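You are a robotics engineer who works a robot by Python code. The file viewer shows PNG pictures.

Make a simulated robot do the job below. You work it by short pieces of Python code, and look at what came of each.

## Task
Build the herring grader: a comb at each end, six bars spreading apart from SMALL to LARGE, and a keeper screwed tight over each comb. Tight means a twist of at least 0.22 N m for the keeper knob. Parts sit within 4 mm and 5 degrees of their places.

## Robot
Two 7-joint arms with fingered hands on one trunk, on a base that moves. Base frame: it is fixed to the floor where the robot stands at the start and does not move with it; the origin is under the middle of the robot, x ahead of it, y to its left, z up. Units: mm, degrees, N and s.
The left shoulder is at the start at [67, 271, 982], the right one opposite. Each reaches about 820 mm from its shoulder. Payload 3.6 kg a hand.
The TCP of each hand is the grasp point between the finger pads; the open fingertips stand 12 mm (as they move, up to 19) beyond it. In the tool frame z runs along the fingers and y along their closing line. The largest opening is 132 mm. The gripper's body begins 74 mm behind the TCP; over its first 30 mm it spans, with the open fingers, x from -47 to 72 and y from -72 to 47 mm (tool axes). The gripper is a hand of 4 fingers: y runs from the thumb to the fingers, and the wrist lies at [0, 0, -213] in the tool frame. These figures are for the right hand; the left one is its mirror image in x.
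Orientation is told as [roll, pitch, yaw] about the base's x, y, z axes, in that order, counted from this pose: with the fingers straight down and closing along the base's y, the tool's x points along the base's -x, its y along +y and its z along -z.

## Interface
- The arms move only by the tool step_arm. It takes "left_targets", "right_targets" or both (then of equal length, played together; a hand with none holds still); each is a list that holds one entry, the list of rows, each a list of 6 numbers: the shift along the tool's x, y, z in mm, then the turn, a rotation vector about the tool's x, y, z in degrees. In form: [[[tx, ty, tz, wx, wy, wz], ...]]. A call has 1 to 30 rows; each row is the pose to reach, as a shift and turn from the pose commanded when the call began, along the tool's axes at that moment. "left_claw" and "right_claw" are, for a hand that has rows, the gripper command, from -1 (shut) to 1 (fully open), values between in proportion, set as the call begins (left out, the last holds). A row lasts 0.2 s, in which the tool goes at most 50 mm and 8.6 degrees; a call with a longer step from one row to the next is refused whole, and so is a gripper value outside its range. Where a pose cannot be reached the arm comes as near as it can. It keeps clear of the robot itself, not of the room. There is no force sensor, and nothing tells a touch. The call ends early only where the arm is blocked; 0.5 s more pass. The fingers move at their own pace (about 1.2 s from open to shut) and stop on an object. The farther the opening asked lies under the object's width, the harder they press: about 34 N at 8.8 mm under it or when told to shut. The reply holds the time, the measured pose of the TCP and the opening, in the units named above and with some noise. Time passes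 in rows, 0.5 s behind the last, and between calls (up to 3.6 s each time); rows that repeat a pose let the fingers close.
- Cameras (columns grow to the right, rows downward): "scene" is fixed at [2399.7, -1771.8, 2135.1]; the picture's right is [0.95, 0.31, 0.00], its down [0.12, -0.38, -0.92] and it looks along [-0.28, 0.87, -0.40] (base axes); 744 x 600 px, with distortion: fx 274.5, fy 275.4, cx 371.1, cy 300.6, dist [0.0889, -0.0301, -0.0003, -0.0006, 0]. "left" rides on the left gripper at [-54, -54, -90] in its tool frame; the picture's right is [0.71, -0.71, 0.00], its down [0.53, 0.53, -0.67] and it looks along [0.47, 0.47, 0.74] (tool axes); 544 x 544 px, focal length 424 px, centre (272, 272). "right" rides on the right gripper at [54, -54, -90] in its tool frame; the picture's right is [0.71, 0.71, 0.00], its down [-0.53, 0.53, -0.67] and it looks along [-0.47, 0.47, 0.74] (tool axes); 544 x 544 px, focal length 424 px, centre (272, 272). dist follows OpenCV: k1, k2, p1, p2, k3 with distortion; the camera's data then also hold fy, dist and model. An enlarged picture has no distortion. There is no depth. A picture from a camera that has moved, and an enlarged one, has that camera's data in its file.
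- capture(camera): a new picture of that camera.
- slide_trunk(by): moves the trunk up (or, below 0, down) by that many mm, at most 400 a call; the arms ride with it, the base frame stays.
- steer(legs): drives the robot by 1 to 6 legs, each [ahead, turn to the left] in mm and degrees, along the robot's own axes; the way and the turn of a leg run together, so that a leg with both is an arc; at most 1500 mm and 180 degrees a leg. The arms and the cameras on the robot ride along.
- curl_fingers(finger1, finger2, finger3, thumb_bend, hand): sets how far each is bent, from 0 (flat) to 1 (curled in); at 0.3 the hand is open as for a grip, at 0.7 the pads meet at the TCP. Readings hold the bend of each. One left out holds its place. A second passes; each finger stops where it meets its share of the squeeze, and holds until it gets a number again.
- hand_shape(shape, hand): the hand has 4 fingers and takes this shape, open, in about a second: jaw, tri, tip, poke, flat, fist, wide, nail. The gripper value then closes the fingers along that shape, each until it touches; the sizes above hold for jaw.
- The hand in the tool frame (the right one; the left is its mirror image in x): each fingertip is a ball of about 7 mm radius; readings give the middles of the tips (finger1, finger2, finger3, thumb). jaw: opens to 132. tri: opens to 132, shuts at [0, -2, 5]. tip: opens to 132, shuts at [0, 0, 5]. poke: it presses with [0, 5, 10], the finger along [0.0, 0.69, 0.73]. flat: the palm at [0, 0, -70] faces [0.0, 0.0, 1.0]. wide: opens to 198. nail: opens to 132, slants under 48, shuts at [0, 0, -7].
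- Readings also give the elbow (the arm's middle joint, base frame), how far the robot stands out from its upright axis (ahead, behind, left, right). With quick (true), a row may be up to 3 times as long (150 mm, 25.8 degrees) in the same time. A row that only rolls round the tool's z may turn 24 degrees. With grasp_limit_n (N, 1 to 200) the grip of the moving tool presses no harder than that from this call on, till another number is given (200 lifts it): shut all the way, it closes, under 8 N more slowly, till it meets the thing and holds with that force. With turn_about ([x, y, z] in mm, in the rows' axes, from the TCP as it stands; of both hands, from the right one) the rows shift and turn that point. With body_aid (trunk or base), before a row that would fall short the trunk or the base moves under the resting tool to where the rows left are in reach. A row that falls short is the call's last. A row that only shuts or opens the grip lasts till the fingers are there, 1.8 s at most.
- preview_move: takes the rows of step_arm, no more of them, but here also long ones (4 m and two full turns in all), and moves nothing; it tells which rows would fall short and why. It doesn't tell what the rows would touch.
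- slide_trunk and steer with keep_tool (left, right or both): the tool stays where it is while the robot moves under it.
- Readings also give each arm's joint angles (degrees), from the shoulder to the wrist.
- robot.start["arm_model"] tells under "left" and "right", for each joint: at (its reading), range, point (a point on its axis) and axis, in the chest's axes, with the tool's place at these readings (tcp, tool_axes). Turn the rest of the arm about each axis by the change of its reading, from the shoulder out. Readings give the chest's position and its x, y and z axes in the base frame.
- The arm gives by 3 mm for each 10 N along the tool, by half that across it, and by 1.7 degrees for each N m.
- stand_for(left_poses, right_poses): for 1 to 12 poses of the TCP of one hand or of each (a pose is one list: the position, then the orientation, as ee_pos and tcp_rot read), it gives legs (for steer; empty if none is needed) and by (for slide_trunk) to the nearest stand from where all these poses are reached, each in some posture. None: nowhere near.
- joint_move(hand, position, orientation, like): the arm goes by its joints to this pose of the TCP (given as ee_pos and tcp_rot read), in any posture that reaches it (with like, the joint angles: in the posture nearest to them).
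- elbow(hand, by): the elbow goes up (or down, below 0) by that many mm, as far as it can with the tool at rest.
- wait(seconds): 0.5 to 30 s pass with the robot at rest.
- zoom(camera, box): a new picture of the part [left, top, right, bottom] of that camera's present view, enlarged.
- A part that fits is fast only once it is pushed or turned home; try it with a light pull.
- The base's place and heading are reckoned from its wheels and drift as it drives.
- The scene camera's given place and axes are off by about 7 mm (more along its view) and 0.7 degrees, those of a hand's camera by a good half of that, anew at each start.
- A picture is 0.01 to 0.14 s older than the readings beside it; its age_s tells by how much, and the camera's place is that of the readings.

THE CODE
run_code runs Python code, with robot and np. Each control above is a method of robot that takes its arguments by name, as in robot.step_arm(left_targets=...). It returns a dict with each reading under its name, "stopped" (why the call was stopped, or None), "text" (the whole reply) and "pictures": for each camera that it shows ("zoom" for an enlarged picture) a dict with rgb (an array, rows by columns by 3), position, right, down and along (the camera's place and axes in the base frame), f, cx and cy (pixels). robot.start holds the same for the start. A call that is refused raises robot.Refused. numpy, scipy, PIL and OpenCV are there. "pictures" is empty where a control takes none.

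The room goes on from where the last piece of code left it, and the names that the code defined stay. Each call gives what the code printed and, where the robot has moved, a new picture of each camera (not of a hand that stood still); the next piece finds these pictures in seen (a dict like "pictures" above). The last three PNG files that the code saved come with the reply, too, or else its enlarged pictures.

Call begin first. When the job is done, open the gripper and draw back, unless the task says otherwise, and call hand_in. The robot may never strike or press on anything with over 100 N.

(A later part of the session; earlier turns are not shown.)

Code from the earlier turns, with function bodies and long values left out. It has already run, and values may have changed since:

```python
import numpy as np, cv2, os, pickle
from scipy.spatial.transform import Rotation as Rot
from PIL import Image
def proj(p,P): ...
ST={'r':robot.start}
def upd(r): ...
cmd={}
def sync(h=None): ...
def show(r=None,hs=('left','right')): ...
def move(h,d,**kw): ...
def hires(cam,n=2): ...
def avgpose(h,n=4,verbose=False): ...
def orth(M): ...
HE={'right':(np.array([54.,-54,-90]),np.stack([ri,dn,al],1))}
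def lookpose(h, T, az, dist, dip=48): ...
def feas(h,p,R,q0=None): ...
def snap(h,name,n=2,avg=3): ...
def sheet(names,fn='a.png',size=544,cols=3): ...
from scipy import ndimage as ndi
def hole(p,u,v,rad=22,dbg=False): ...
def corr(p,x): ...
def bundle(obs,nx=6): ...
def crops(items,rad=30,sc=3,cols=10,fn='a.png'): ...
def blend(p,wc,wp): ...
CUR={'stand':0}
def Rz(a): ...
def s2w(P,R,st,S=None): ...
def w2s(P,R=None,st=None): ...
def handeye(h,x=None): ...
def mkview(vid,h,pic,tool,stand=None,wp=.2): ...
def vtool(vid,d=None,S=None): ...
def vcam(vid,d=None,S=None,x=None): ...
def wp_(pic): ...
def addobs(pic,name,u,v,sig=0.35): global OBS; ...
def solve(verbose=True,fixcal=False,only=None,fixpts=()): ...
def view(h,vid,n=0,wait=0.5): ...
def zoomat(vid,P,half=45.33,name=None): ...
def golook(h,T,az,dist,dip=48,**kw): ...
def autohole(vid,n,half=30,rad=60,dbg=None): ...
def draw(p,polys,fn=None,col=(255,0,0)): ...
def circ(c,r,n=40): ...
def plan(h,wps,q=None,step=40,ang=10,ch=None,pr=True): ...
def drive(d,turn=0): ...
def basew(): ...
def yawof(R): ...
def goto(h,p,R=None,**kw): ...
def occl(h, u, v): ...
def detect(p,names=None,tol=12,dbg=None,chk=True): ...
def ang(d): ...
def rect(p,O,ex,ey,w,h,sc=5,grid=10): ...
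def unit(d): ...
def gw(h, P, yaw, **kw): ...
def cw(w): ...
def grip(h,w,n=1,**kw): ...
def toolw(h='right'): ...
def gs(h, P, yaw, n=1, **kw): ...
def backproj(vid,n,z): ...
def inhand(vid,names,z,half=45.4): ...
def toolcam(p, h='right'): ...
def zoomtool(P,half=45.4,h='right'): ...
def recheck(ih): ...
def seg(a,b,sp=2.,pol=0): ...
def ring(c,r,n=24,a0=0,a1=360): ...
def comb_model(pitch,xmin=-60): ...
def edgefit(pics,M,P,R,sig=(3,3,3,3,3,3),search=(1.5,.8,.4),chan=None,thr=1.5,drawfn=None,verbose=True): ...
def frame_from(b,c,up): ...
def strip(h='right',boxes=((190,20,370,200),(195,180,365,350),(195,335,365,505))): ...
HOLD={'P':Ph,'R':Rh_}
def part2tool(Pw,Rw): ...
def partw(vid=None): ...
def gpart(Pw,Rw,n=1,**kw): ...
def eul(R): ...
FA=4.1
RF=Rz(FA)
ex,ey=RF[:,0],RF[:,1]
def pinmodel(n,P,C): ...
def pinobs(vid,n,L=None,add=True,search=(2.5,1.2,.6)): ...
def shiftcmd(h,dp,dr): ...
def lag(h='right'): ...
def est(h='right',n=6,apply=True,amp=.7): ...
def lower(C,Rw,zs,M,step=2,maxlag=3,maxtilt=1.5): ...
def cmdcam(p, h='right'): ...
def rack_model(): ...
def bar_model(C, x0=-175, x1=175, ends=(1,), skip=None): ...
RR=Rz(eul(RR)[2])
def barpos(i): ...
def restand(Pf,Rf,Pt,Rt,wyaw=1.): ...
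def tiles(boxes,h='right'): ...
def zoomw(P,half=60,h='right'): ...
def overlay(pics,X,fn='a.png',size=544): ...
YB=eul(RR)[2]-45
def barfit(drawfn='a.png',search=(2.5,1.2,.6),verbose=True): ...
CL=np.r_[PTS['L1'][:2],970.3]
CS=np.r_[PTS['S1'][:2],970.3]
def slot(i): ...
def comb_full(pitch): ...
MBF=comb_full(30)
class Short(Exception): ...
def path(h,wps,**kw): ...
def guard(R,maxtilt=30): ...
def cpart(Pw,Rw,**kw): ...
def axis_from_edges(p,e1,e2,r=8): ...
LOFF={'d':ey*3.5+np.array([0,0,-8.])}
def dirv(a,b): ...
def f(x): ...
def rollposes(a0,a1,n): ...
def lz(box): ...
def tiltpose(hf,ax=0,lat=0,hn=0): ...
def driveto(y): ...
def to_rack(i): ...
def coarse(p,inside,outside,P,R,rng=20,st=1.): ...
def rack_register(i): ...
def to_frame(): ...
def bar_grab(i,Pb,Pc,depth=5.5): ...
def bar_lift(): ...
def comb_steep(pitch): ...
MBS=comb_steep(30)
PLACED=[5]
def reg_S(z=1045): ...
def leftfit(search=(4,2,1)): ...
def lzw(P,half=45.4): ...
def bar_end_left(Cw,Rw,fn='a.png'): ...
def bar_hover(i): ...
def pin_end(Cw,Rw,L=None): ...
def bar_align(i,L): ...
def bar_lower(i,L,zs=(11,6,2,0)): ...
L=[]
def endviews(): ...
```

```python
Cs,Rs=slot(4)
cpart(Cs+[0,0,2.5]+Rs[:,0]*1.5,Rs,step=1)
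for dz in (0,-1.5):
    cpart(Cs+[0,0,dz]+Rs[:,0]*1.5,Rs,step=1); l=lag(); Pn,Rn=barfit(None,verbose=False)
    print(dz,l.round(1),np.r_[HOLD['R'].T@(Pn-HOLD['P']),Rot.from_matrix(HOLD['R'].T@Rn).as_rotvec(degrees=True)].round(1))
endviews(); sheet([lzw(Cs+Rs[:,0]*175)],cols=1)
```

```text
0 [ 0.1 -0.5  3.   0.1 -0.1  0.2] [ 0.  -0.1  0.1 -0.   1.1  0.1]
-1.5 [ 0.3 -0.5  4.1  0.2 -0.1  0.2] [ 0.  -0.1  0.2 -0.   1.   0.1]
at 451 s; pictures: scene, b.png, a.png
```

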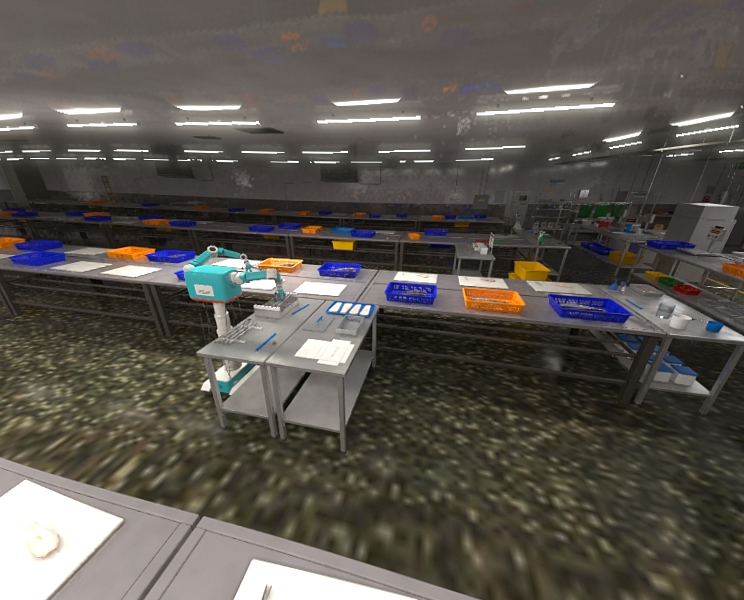

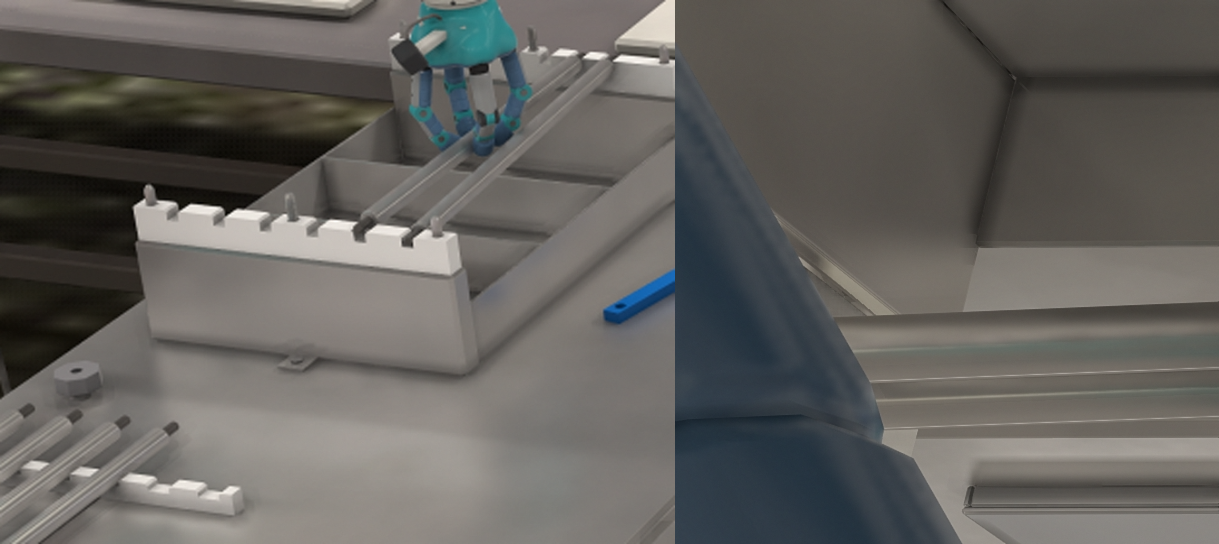

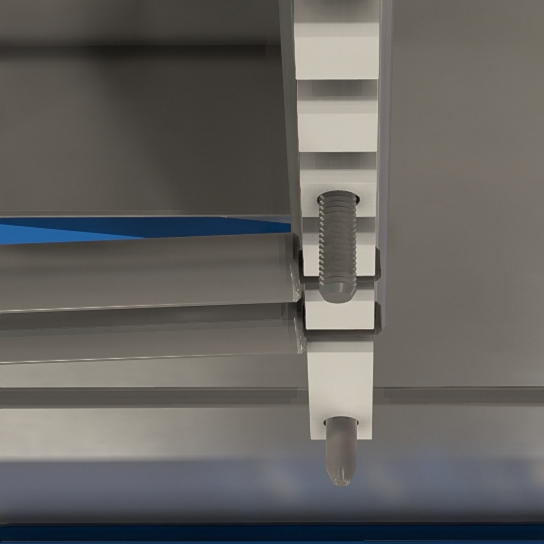

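```python
cpart(Cs+[0,0,1.5]+Rs[:,0]*1.2,Rs,step=1)
zr=[cmdcam(p) for p in tiles([(30,0,230,200),(130,230,330,510)])]
C5,R5=slot(5); Cc=R5.T@(zr[0]['position']-C5)
M5=np.vstack([bar_model(Cc,-50,-25,ends=()),bar_model(Cc,120,172,ends=())])
P5,R5f=edgefit(zr,M5,C5+[0,0,-2],R5,sig=(.001,3,.3,.001,.05,1),search=(3,1.5,.7),thr=1,drawfn='a.png')
Pn,Rn=barfit(None,verbose=False); Pq,Rq=s2w(*cmd['right'],CUR['stand']); Pn,Rn=Pq+Rq@Pn,Rq@Rn
for nm,Pz,Rz_,Cz,Rr in (('first',P5,R5f,C5,R5),('held',Pn,Rn,Cs,Rs)):
    print(nm,[(RF.T@((Pz+Rz_[:,0]*s)-(Cz+Rr[:,0]*s))).round(1).tolist() for s in (-190,190)])
print(lag().round(1))
```

```text
edges 40 inl 38 med 0.14 dx [0.0, -0.64, 0.08, -0.0, 0.0, 0.15] sd [0.0, 0.08, 0.21, 0.0, 0.05, 0.03]
first [[1.1, 0.1, -1.9], [0.1, 0.0, -1.9]]
held [[0.4, 1.2, 1.5], [-0.4, 1.2, 1.6]]
[0.3 0.1 1.6 0.2 0.  0.2]
at 452 s; pictures: scene, a.png
```

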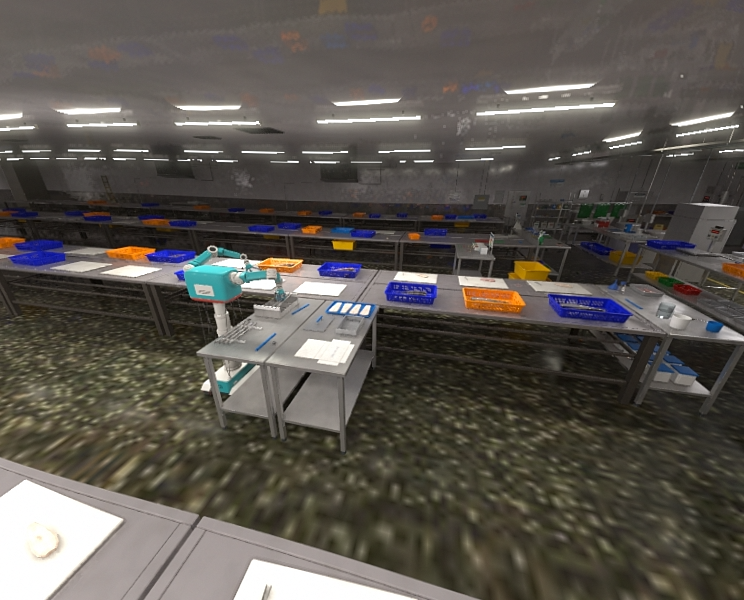

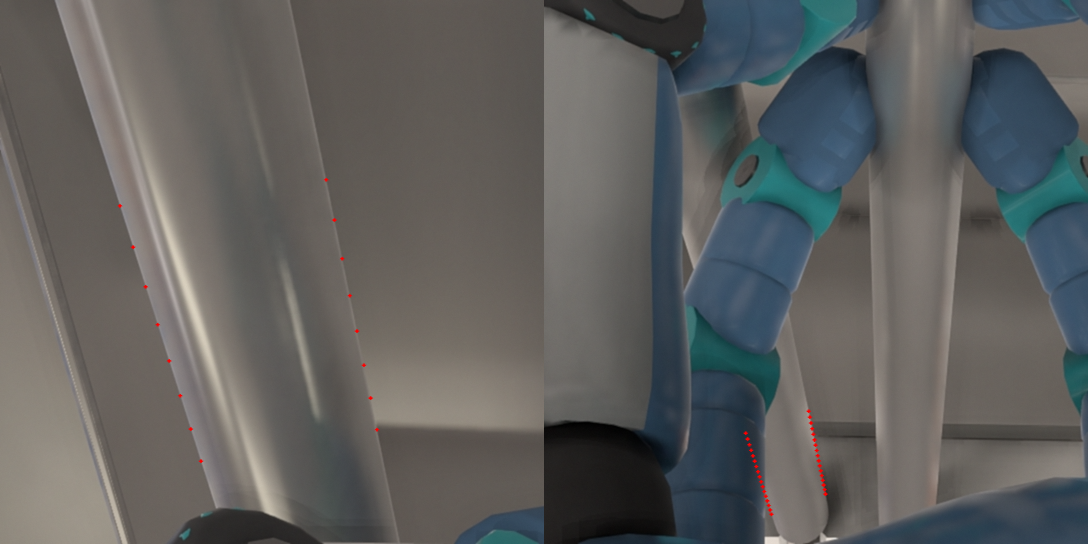

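```python
sync('left'); pl,Rl=cmd['left']; cpos=pl+Rl@HE['left'][0]; Qz=Rz(-10)
goto('left',cpos+Qz@(pl-cpos),Qz@Rl,ang=2); sync('left'); leftfit((6,3,1.5))
def endL(i,fn='b.png'):
    z=lzw(CL+ex*42*(i-2.5)+ey*10,45.4); Cs,Rs=slot(i); z2=lzw(Cs+Rs[:,0]*175)
    Image.fromarray(np.hstack([z['rgb'],z2['rgb']])[::-1,::-1]).resize((1632,816),Image.LANCZOS).save(fn)
endL(4); print(lag().round(1))
```

```text
edges 212 inl 211 med 0.4 dx [0.0, 0.42, 1.07, 0.0, 0.0, 0.0] sd [0.0, 0.03, 0.06, 0.0, 0.0, 0.0]
left off [-0.3  4.  -7.9]
[0.3 0.  1.2 0.2 0.  0.2]
at 453 s; pictures: scene, left, b.png
```

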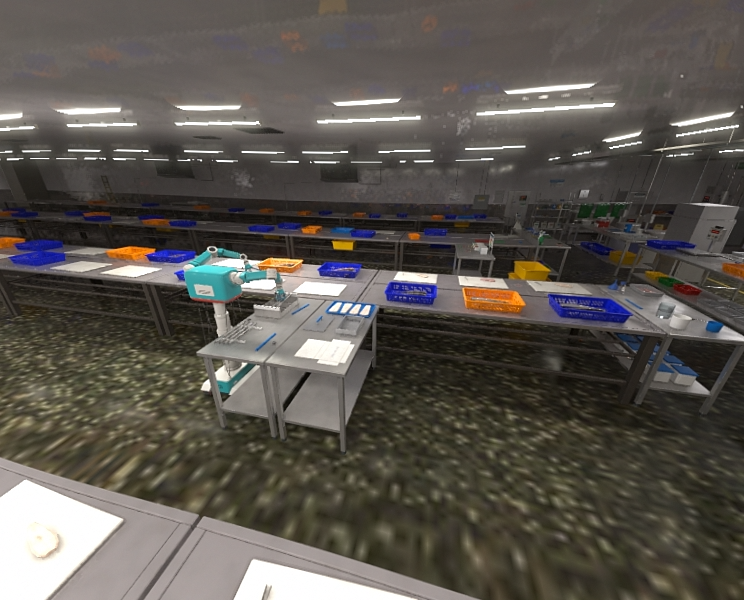

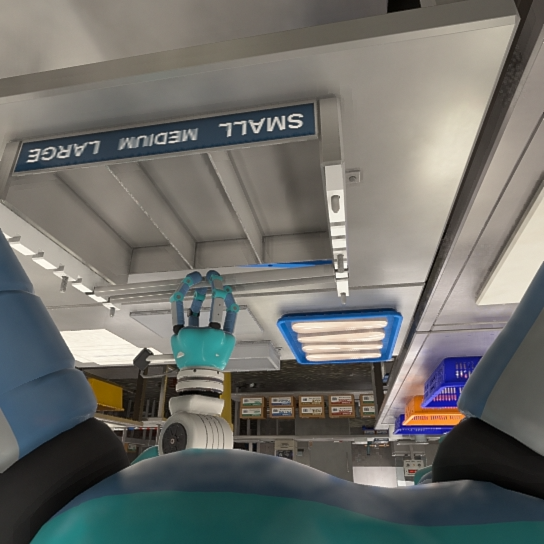

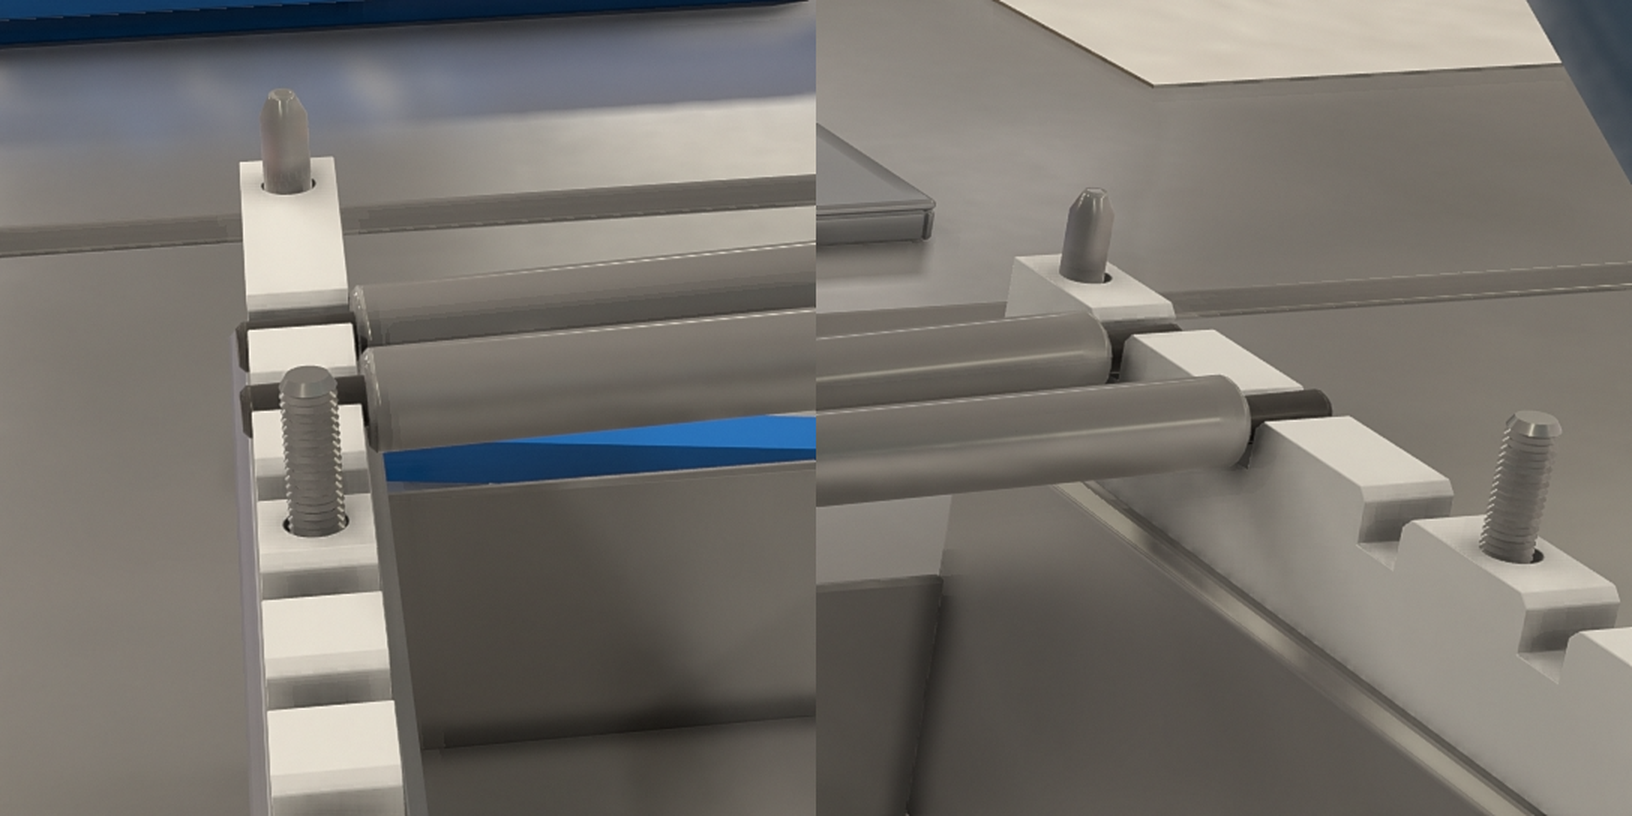

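```python
cpart(Cs+[0,0,-1.5]+Rs[:,0]*1.0,Rs,step=1); print(lag().round(1)); Pn,Rn=barfit(None); endL(4)
```

```text
[-0.3 -0.9  1.1  0.2  0.   0.2]
edges 100 inl 97 med 0.06 dx [0.0, -0.07, 0.01, -0.0, 0.24, 0.1] sd [0.0, 0.01, 0.13, 0.0, 0.11, 0.01]
at 455 s; pictures: scene, b.png
```

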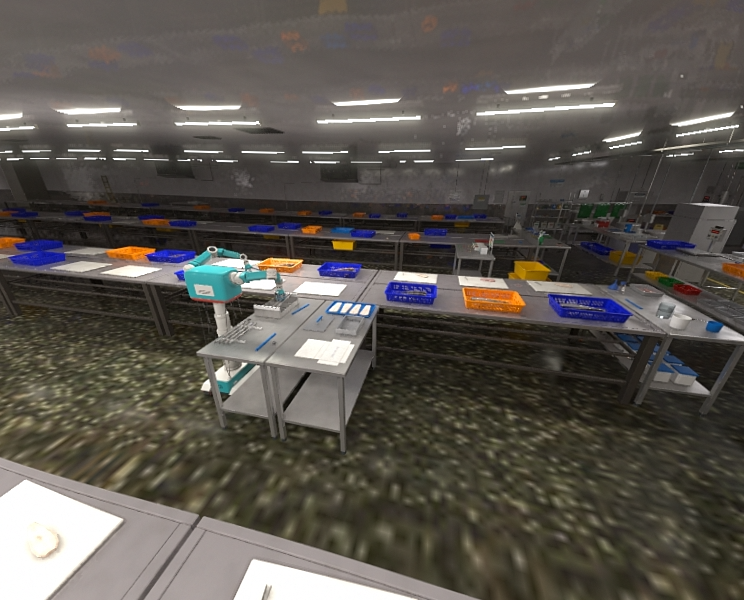

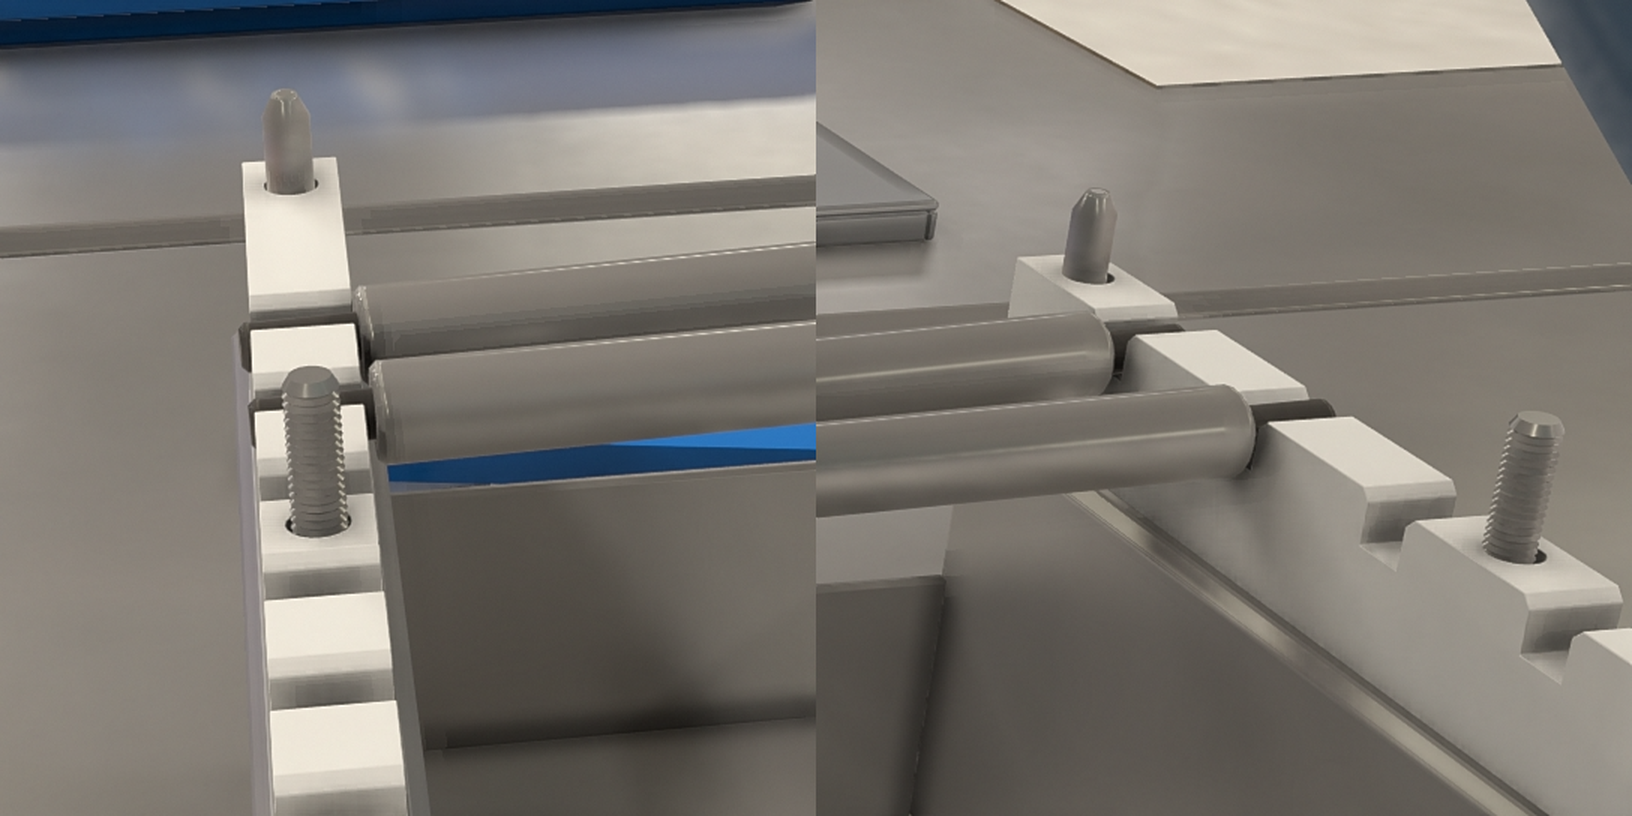

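```python
cpart(Cs+[0,0,-1.5]+Rs[:,0]*1.6,Rs,step=1)
def bar_release(i):
    grip('right',26,1); grip('right',33,2); move('right',[0,0,24],step=3); grip('right',44,1); move('right',[0,0,50],step=20); endL(i); PLACED.append(i)
bar_release(4)
```

```text
w 26.3 tips [[18.8, 0.1, 4.7], [0.2, 17.9, 4.4], [-17.7, 0.0, 5.8], [0.0, -18.0, 3.8]] bend [0.63, 0.64, 0.64, 0.62]
w 34.3 tips [[18.1, 0.0, 2.8], [0.2, 20.4, 3.0], [-18.7, -0.2, 3.0], [-0.4, -21.0, 4.4]] bend [0.64, 0.63, 0.63, 0.6]
w 43.4 tips [[27.8, -0.5, 4.9], [-0.4, 28.9, 5.3], [-27.3, -0.5, 4.1], [0.5, -28.7, 3.8]] bend [0.57, 0.57, 0.57, 0.57]
at 462 s; pictures: scene, right, b.png
```

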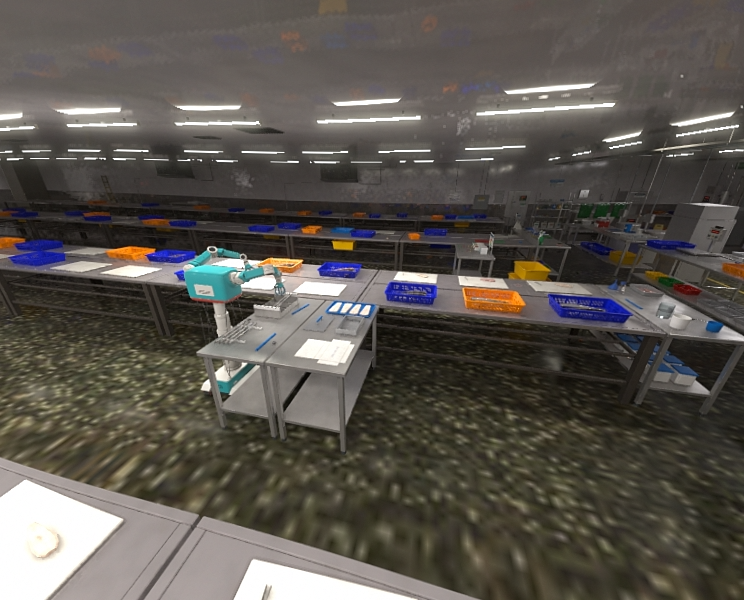

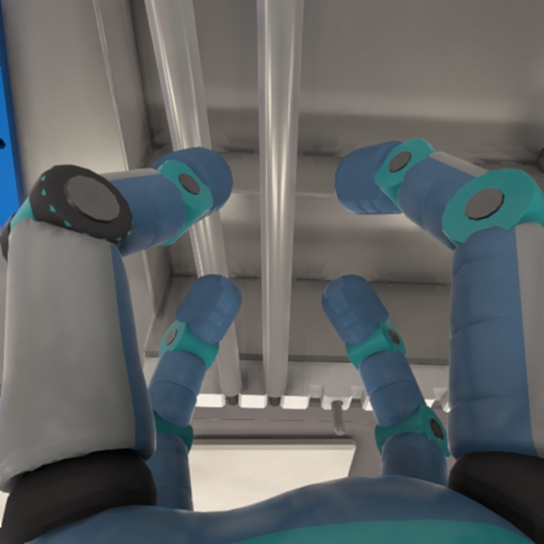

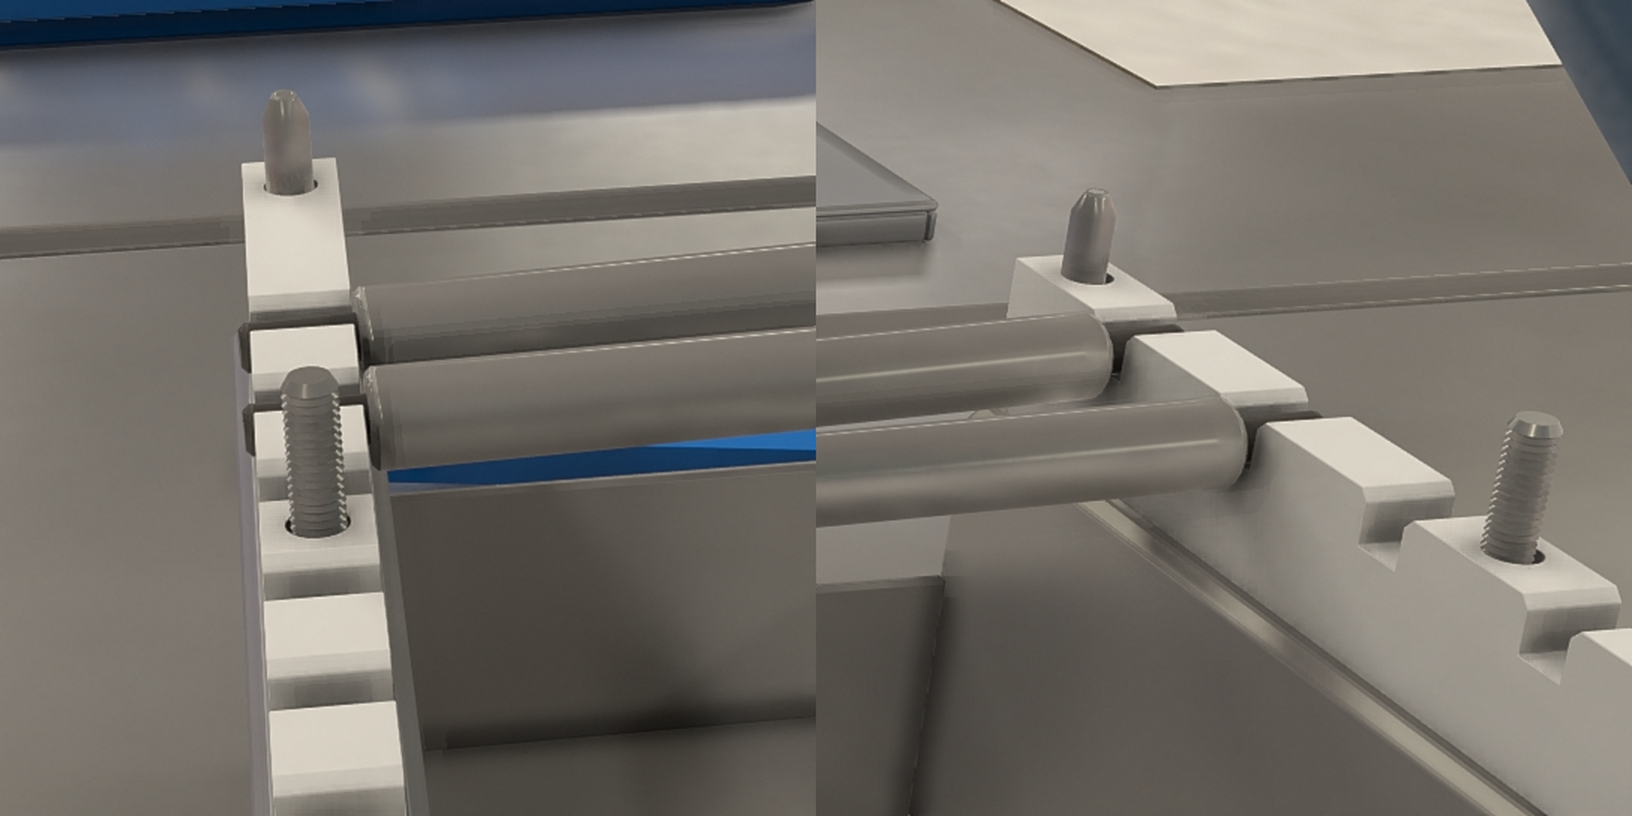

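```python
def bar_grab(i,Pb,Pc,depth=5.9):
    B=barpos(i); B=B+RR@np.array([(RR.T@(Pb-B))[0]+1.5,(RR.T@(Pc-B))[1],0])
    yaw=YB+np.degrees(((RR.T@(Pb-Pc))[1])/230)
    gw('right',B+[0,0,22],yaw,step=12); est(n=2,amp=.5); gw('right',B+[0,0,4.8],yaw,step=5); est(n=4,amp=.5)
    for it in range(4):
        Pq,Rq=s2w(*cmd['right'],CUR['stand']); HOLD['P'],HOLD['R']=Rq.T@(B-Pq),Rq.T@RR
        Po,Ro=barfit(None,verbose=False); off=Rq@Po; off-=RR[:,0]*(off@RR[:,0]); print('bar from TCP',off)
        assert np.linalg.norm(off)<9
        if abs(off[2]+depth)<.55 and np.linalg.norm(off[:2])<.9: break
        gw('right',np.r_[(Pq+off*.8)[:2]+RR[:2,0]*((B-Pq)@RR[:,0]),Pq[2]+(off[2]+depth)*.8],yaw)
    HOLD['P']=np.array([0,0,4.]); grip('right',32,2); grip('right',0,3)
    assert 20<ST['r']['right_gripper_width']<34
def to_rack(i):
    gw('right',[barpos(i)[0]-30,570,1070],YB); driveto(-335); upd(robot.wait(seconds=2)); sync()
    gw('right',[*barpos(i)[:2],1040],YB); gw('right',[*barpos(i)[:2],935],YB,step=25); est(n=4)
    return rack_register(i)
Pb,Pc=to_rack(3); show(hs=['right'])
```

```text
stand 14 [212.4, -348.4, 92.8] None
(array([ 221.4, -341.9]), np.float64(93.24), np.float64(258.9))
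est [0.05, 0.32, 0.72, 0.09, -0.08, -0.18]
coarse [80.3 -8.  -3. ]
edges 37 inl 36 med 0.28 dx [-0.02, -0.61, -0.0, 0.0, 0.0, -0.0] sd [0.07, 0.06, 0.0, 0.0, 0.0, 0.0]
restand [-4.18, 7.74, 0.0] 0.0
edges 32 inl 27 med 0.51 dx [-1.01, 0.6, -0.0, -0.0, 0.0, 0.0] sd [0.09, 0.08, 0.0, 0.0, 0.0, 0.0]
bar end off [-1.   0.6 -0. ]
edges 26 inl 26 med 0.1 dx [0.0, 0.52, 0.0, 0.0, 0.0, 0.0] sd [0.0, 0.02, 0.0, 0.0, 0.0, 0.0]
bar middle off [0.  0.5 0. ]
right [638.6 -15.1 936.4] [ 0.  -0.2 48.5] w 43.2 q [ 23  90 -48 121  76 -66  -5] el [ 795 -229 1272]
 t 473.0 base [212.4, -347.9, 92.9] chest [212.4, -345.7, 1277.1] trunk [-554.0, 122.0] stopped None
at 473 s; pictures: scene, right, left, a.png
```

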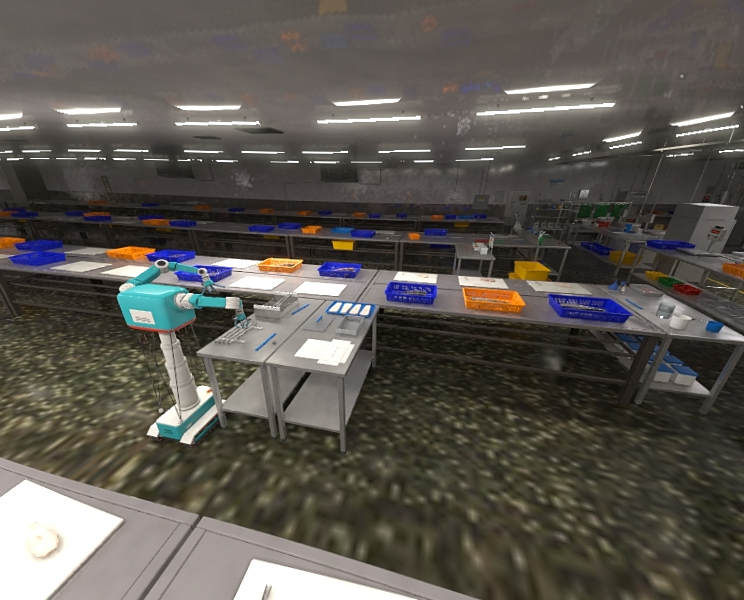

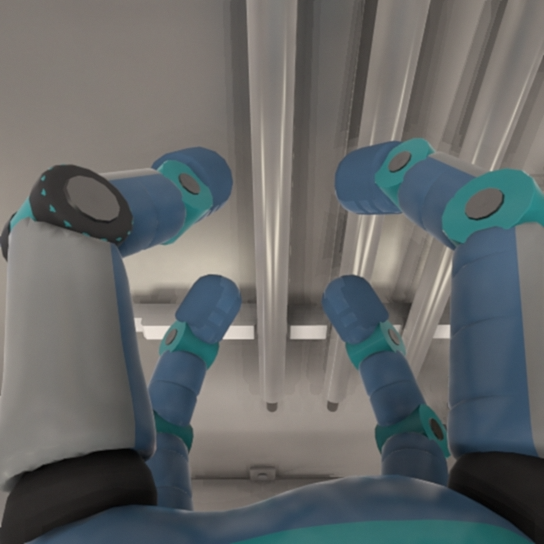

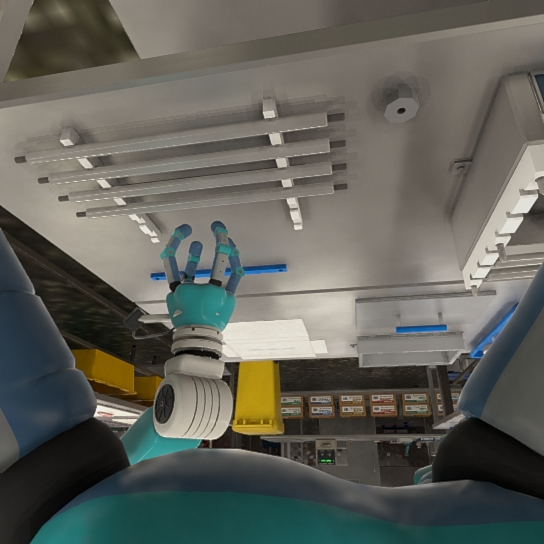

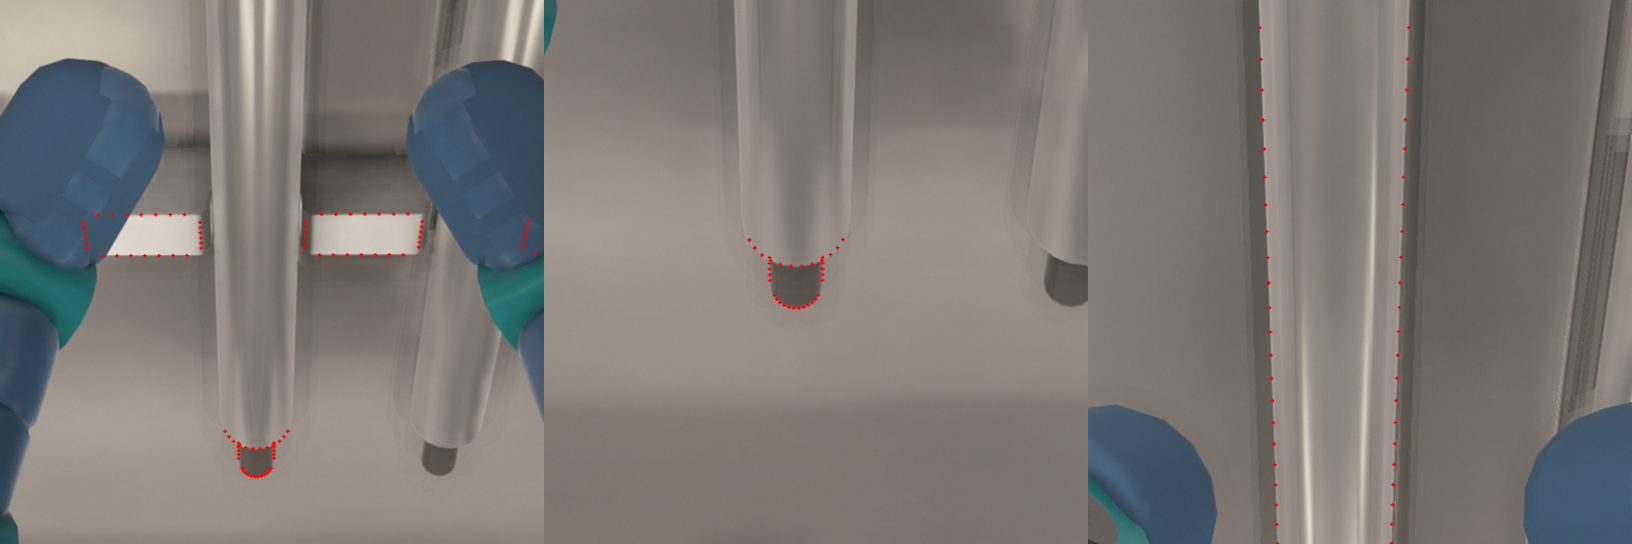

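```python
def leftfit(search=(6,3,1.5)):
    sync('left'); z=cmdcam(zoomw(CS+LOFF['d'],70,h='left'),'left')
    xs=[-135,-120,-110,-100,-90,-60,-30,90,100,110,135]
    M=MBF[(MBF[:,3]>.5)|np.isin(np.round(MBF[:,0]),[-82,-52,-22,38,68,140])]
    M=M[~((M[:,0]>-2)&(M[:,0]<55)&(M[:,3]<.5))]
    Pf,Rf=edgefit([z],M,CS+LOFF['d'],RF,sig=(.001,8,8,.001,.001,.001),search=search,thr=4); LOFF['d']=Pf-CS; print('left off',LOFF['d'])
def bar_hover(i):
    Cs,Rs=slot(i)
    cpart(Cs+[0,0,70],Rs,step=30); HOLD['P'],HOLD['R']=barfit(None,verbose=False)
    cpart(Cs+[0,0,35],Rs,step=10); cpart(Cs+[0,0,21],Rs,step=4); est(n=6,amp=.5); cpart(Cs+[0,0,20],Rs)
    leftfit((4,2,1))
def bar_align(i,L,want=1.1):
    Cs,Rs=slot(i)
    for it in range(4):
        d=pin_end(Cs+[0,0,21],Rs,L)-want; assert abs(d)<6
        if abs(d)<.5: break
        HOLD['P']=HOLD['P']+HOLD['R'][:,0]*d*.8; cpart(Cs+[0,0,20.5],Rs); cpart(Cs+[0,0,20],Rs); leftfit((2,1))
bar_grab(3,Pb,Pc); bar_lift(); to_frame(); reg_S(); bar_hover(3)
L=[]
try: bar_align(3,L)
finally: sheet(L,cols=len(L),size=500); endL(3)
```

```text
est [0.51, -0.37, -0.56, 0.13, -0.06, 0.3]
est [-0.53, 0.72, 0.08, -0.09, -0.07, -0.14]
bar from TCP [ 0.6  0.  -6.3]
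w 31.9 tips [[22.9, 0.0, 4.7], [-0.5, 23.0, 4.9], [-22.8, -0.2, 5.1], [-0.3, -23.3, 5.3]] bend [0.6, 0.6, 0.6, 0.6]
w 22.8 tips [[14.9, 0.1, 4.6], [0.3, 14.6, 3.7], [-15.6, 0.2, 4.1], [0.1, -15.9, 4.8]] bend [0.66, 0.66, 0.65, 0.63]
edges 98 inl 96 med 0.07 dx [0.0, -0.49, -0.67, 0.0, -0.45, -0.23] sd [0.0, 0.01, 0.13, 0.0, 0.12, 0.01]
[-0.3 -0.3  4.7]
edges 94 inl 83 med 0.17 dx [0.0, 0.02, 0.03, -0.0, 0.08, -0.02] sd [0.0, 0.01, 0.14, 0.0, 0.14, 0.01]
[-0.3 -0.3  4.6] [-0.08, -0.32, 93.91] [-0.   0.7 -0.  -0.  -0.1  0. ]
stand 16 [181.1, 215.2, 93.3] None
(array([181.6, 229.2]), np.float64(93.74), np.float64(258.8))
edges 96 inl 89 med 0.23 dx [0.0, 0.02, 0.01, -0.0, -0.08, 0.05] sd [0.0, 0.01, 0.16, 0.0, 0.14, 0.01]
[-0.3 -0.3  4.6]
est [0.28, -0.02, -0.88, 0.03, 0.28, -0.05]
coarse [95.2 -4.   6. ]
edges 216 inl 215 med 0.48 dx [0.13, -0.05, 1.23, -0.0, 0.0, -0.16] sd [0.02, 0.04, 0.06, 0.0, 0.0, 0.02]
restand [4.29, -5.66, 0.47] 0.16
est [-0.4, -0.82, -0.05, 0.17, 0.08, 0.01]
edges 220 inl 211 med 0.8 dx [0.0, -1.34, 0.47, 0.0, 0.0, 0.0] sd [0.0, 0.04, 0.07, 0.0, 0.0, 0.0]
left off [-0.2  2.6 -7.4]
pin end 0.7 dark 98 bg 105
at 506 s; pictures: scene, right, left, c.png, a.png, b.png
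```

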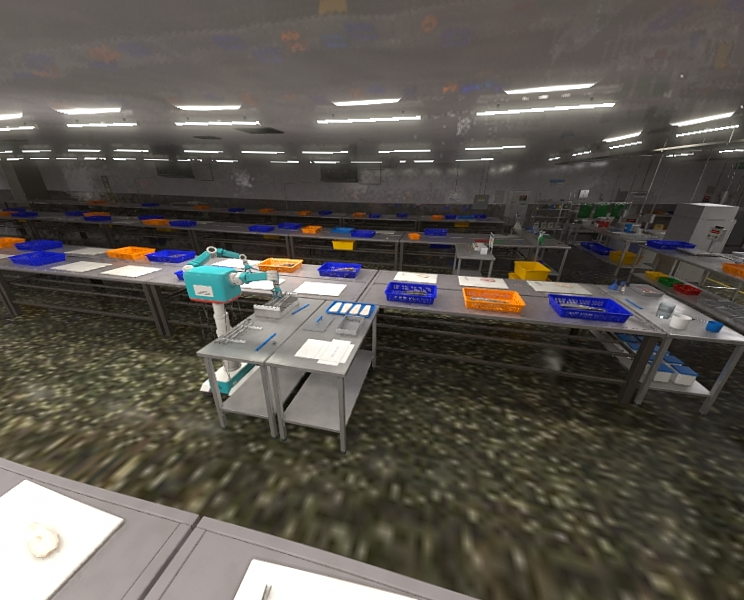

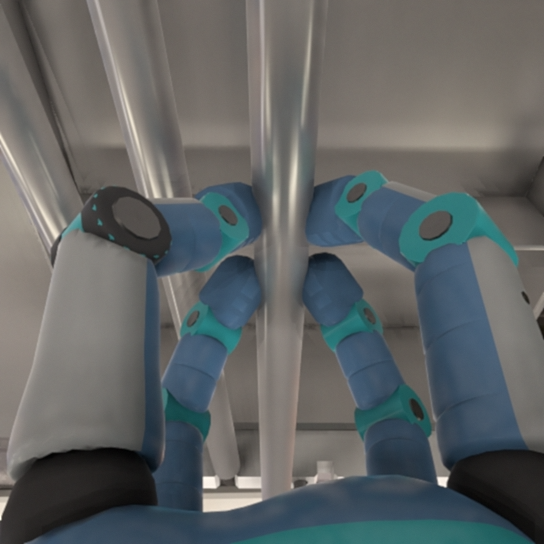

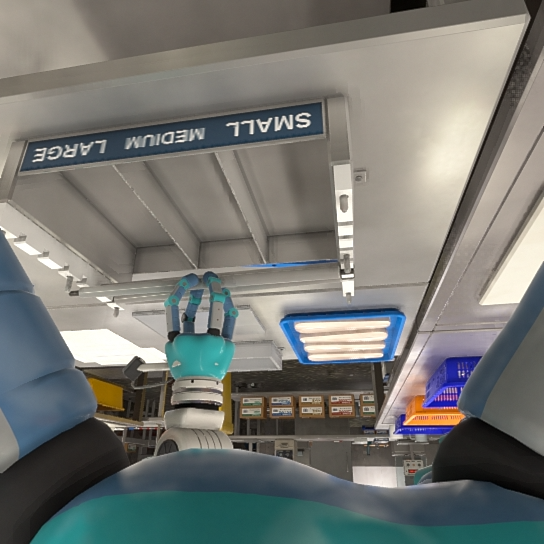

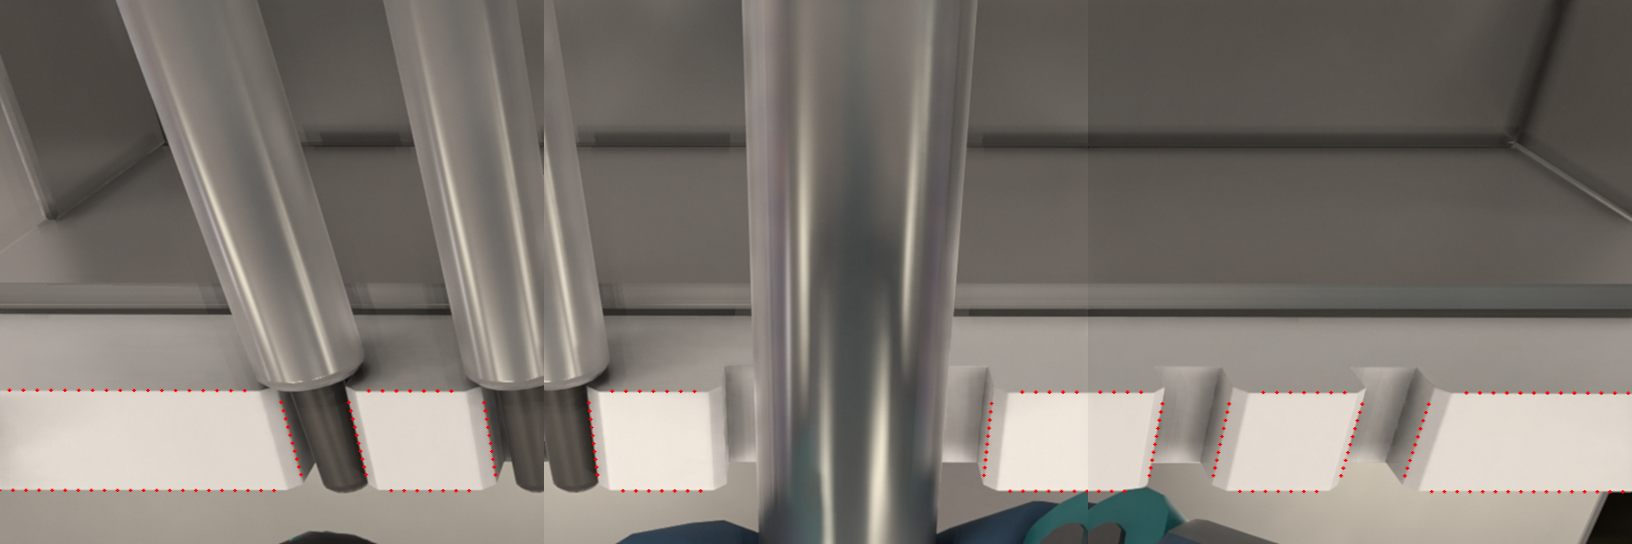

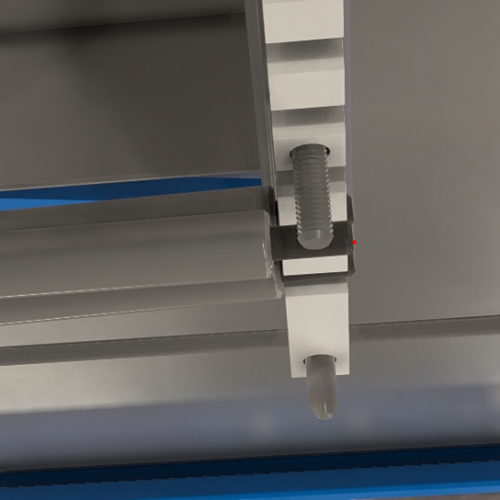

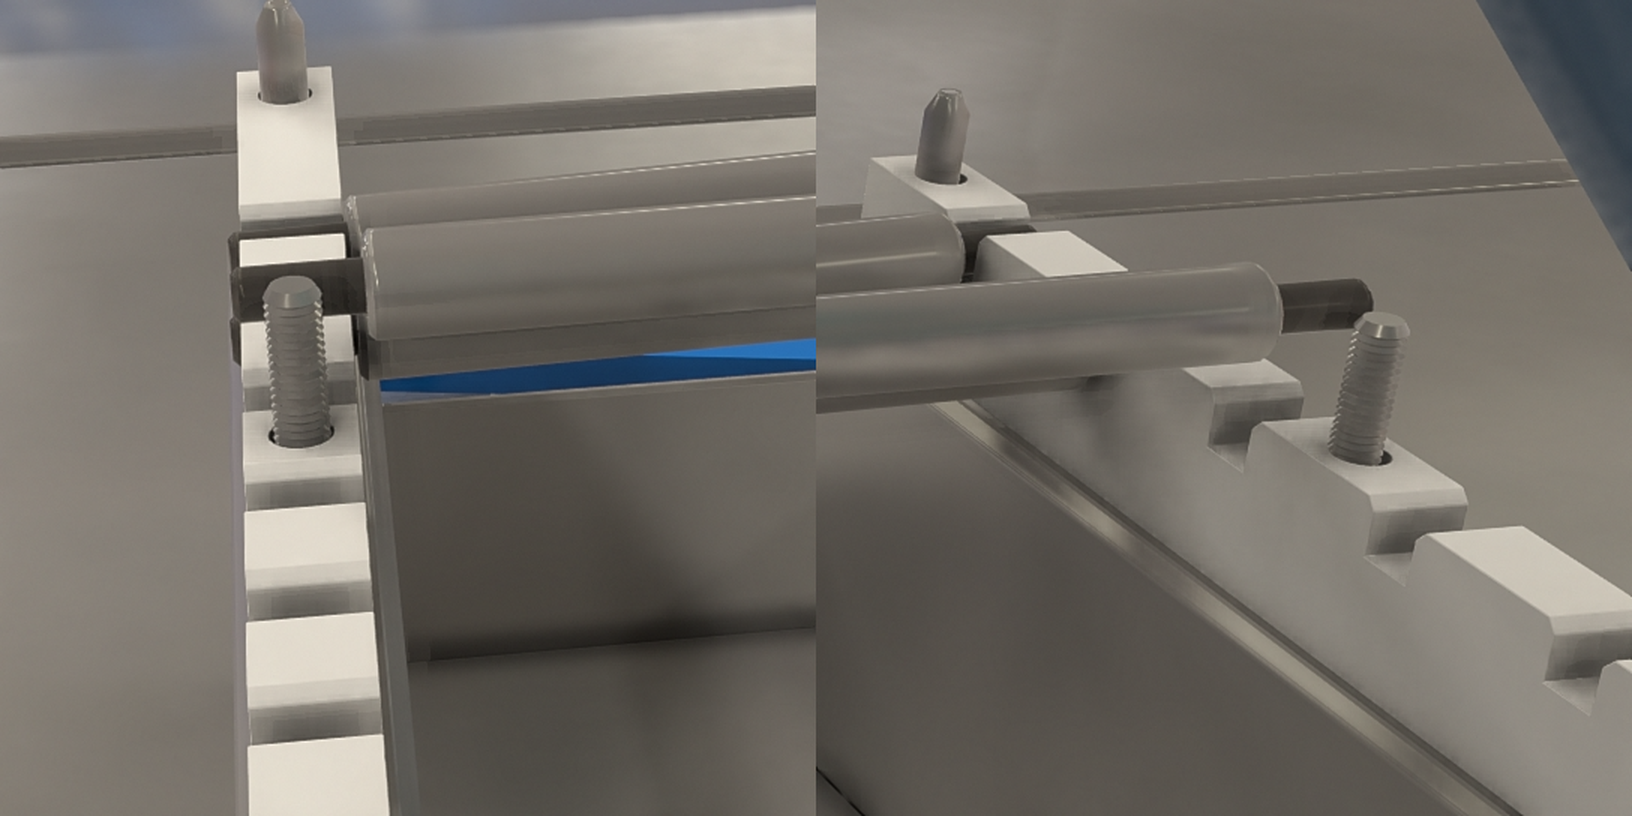

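```python
def pin_end(Cw,Rw,L=None):
    z=lzw(Cw+Rw[:,0]*175); g=ndi.gaussian_filter(z['rgb'].astype(float).mean(2),1); ss=np.arange(194,208,.1); pr=0
    for dz in (-1,0,1):
        uv=proj(z,Cw+ss[:,None]*Rw[:,0]+[0,0,dz])-.5; pr=pr+ndi.map_coordinates(g,[uv[:,1],uv[:,0]],order=1)/3
    lo=pr.min(); bg=np.median(pr[-30:]); j=np.nonzero(pr<lo+.6*(bg-lo))[0][-1]; s=ss[j]
    print('pin end',round(s-198,1),'dark',round(lo),'bg',round(bg)); assert bg-lo>25
    if L is not None:
        im=z['rgb'].copy(); u,v=proj(z,Cw+s*Rw[:,0]); cv2.circle(im,(int(u),int(v)),2,(255,0,0),-1); L.append(dict(rgb=im))
    return s-198
def bar_lower(i,zs=(10,5,1,-2)):
    Cs,Rs=slot(i)
    try:
        for dz in zs:
            cpart(Cs+[0,0,dz],Rs,step=1.5); l=lag(); Pn,Rn=barfit(None,verbose=False)
            d=np.r_[HOLD['R'].T@(Pn-HOLD['P']),Rot.from_matrix(HOLD['R'].T@Rn).as_rotvec(degrees=True)]
            print(dz,'lag',l.round(1).tolist(),'in hand',d.round(1).tolist())
            assert abs(d[4])<1.3 and l[2]+d[2]<4.5
    finally: endL(i)
print(pin_end(slot(3)[0]+[0,0,21],slot(3)[1])); HOLD['P']=HOLD['P']-HOLD['R'][:,0]*.6
bar_lower(3)
```

```text
pin end 0.4 dark 53 bg 118
0.3999999999997499
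10 lag [2.0, 0.0, 0.4, -0.5, -0.0, 0.1] in hand [0.0, 0.0, -0.0, -0.0, -0.1, 0.0]
5 lag [0.2, 0.1, 0.2, -0.5, -0.0, 0.1] in hand [0.0, 0.0, 0.0, 0.0, -0.1, 0.0]
1 lag [-0.1, 0.6, -0.7, -0.5, -0.0, 0.2] in hand [0.0, -0.0, 0.0, -0.0, 0.1, 0.2]
-2 lag [0.6, -0.5, -0.1, -0.3, -0.1, 0.1] in hand [-0.0, -0.0, 0.1, -0.0, -0.4, 0.3]
at 511 s; pictures: scene, right, b.png
```

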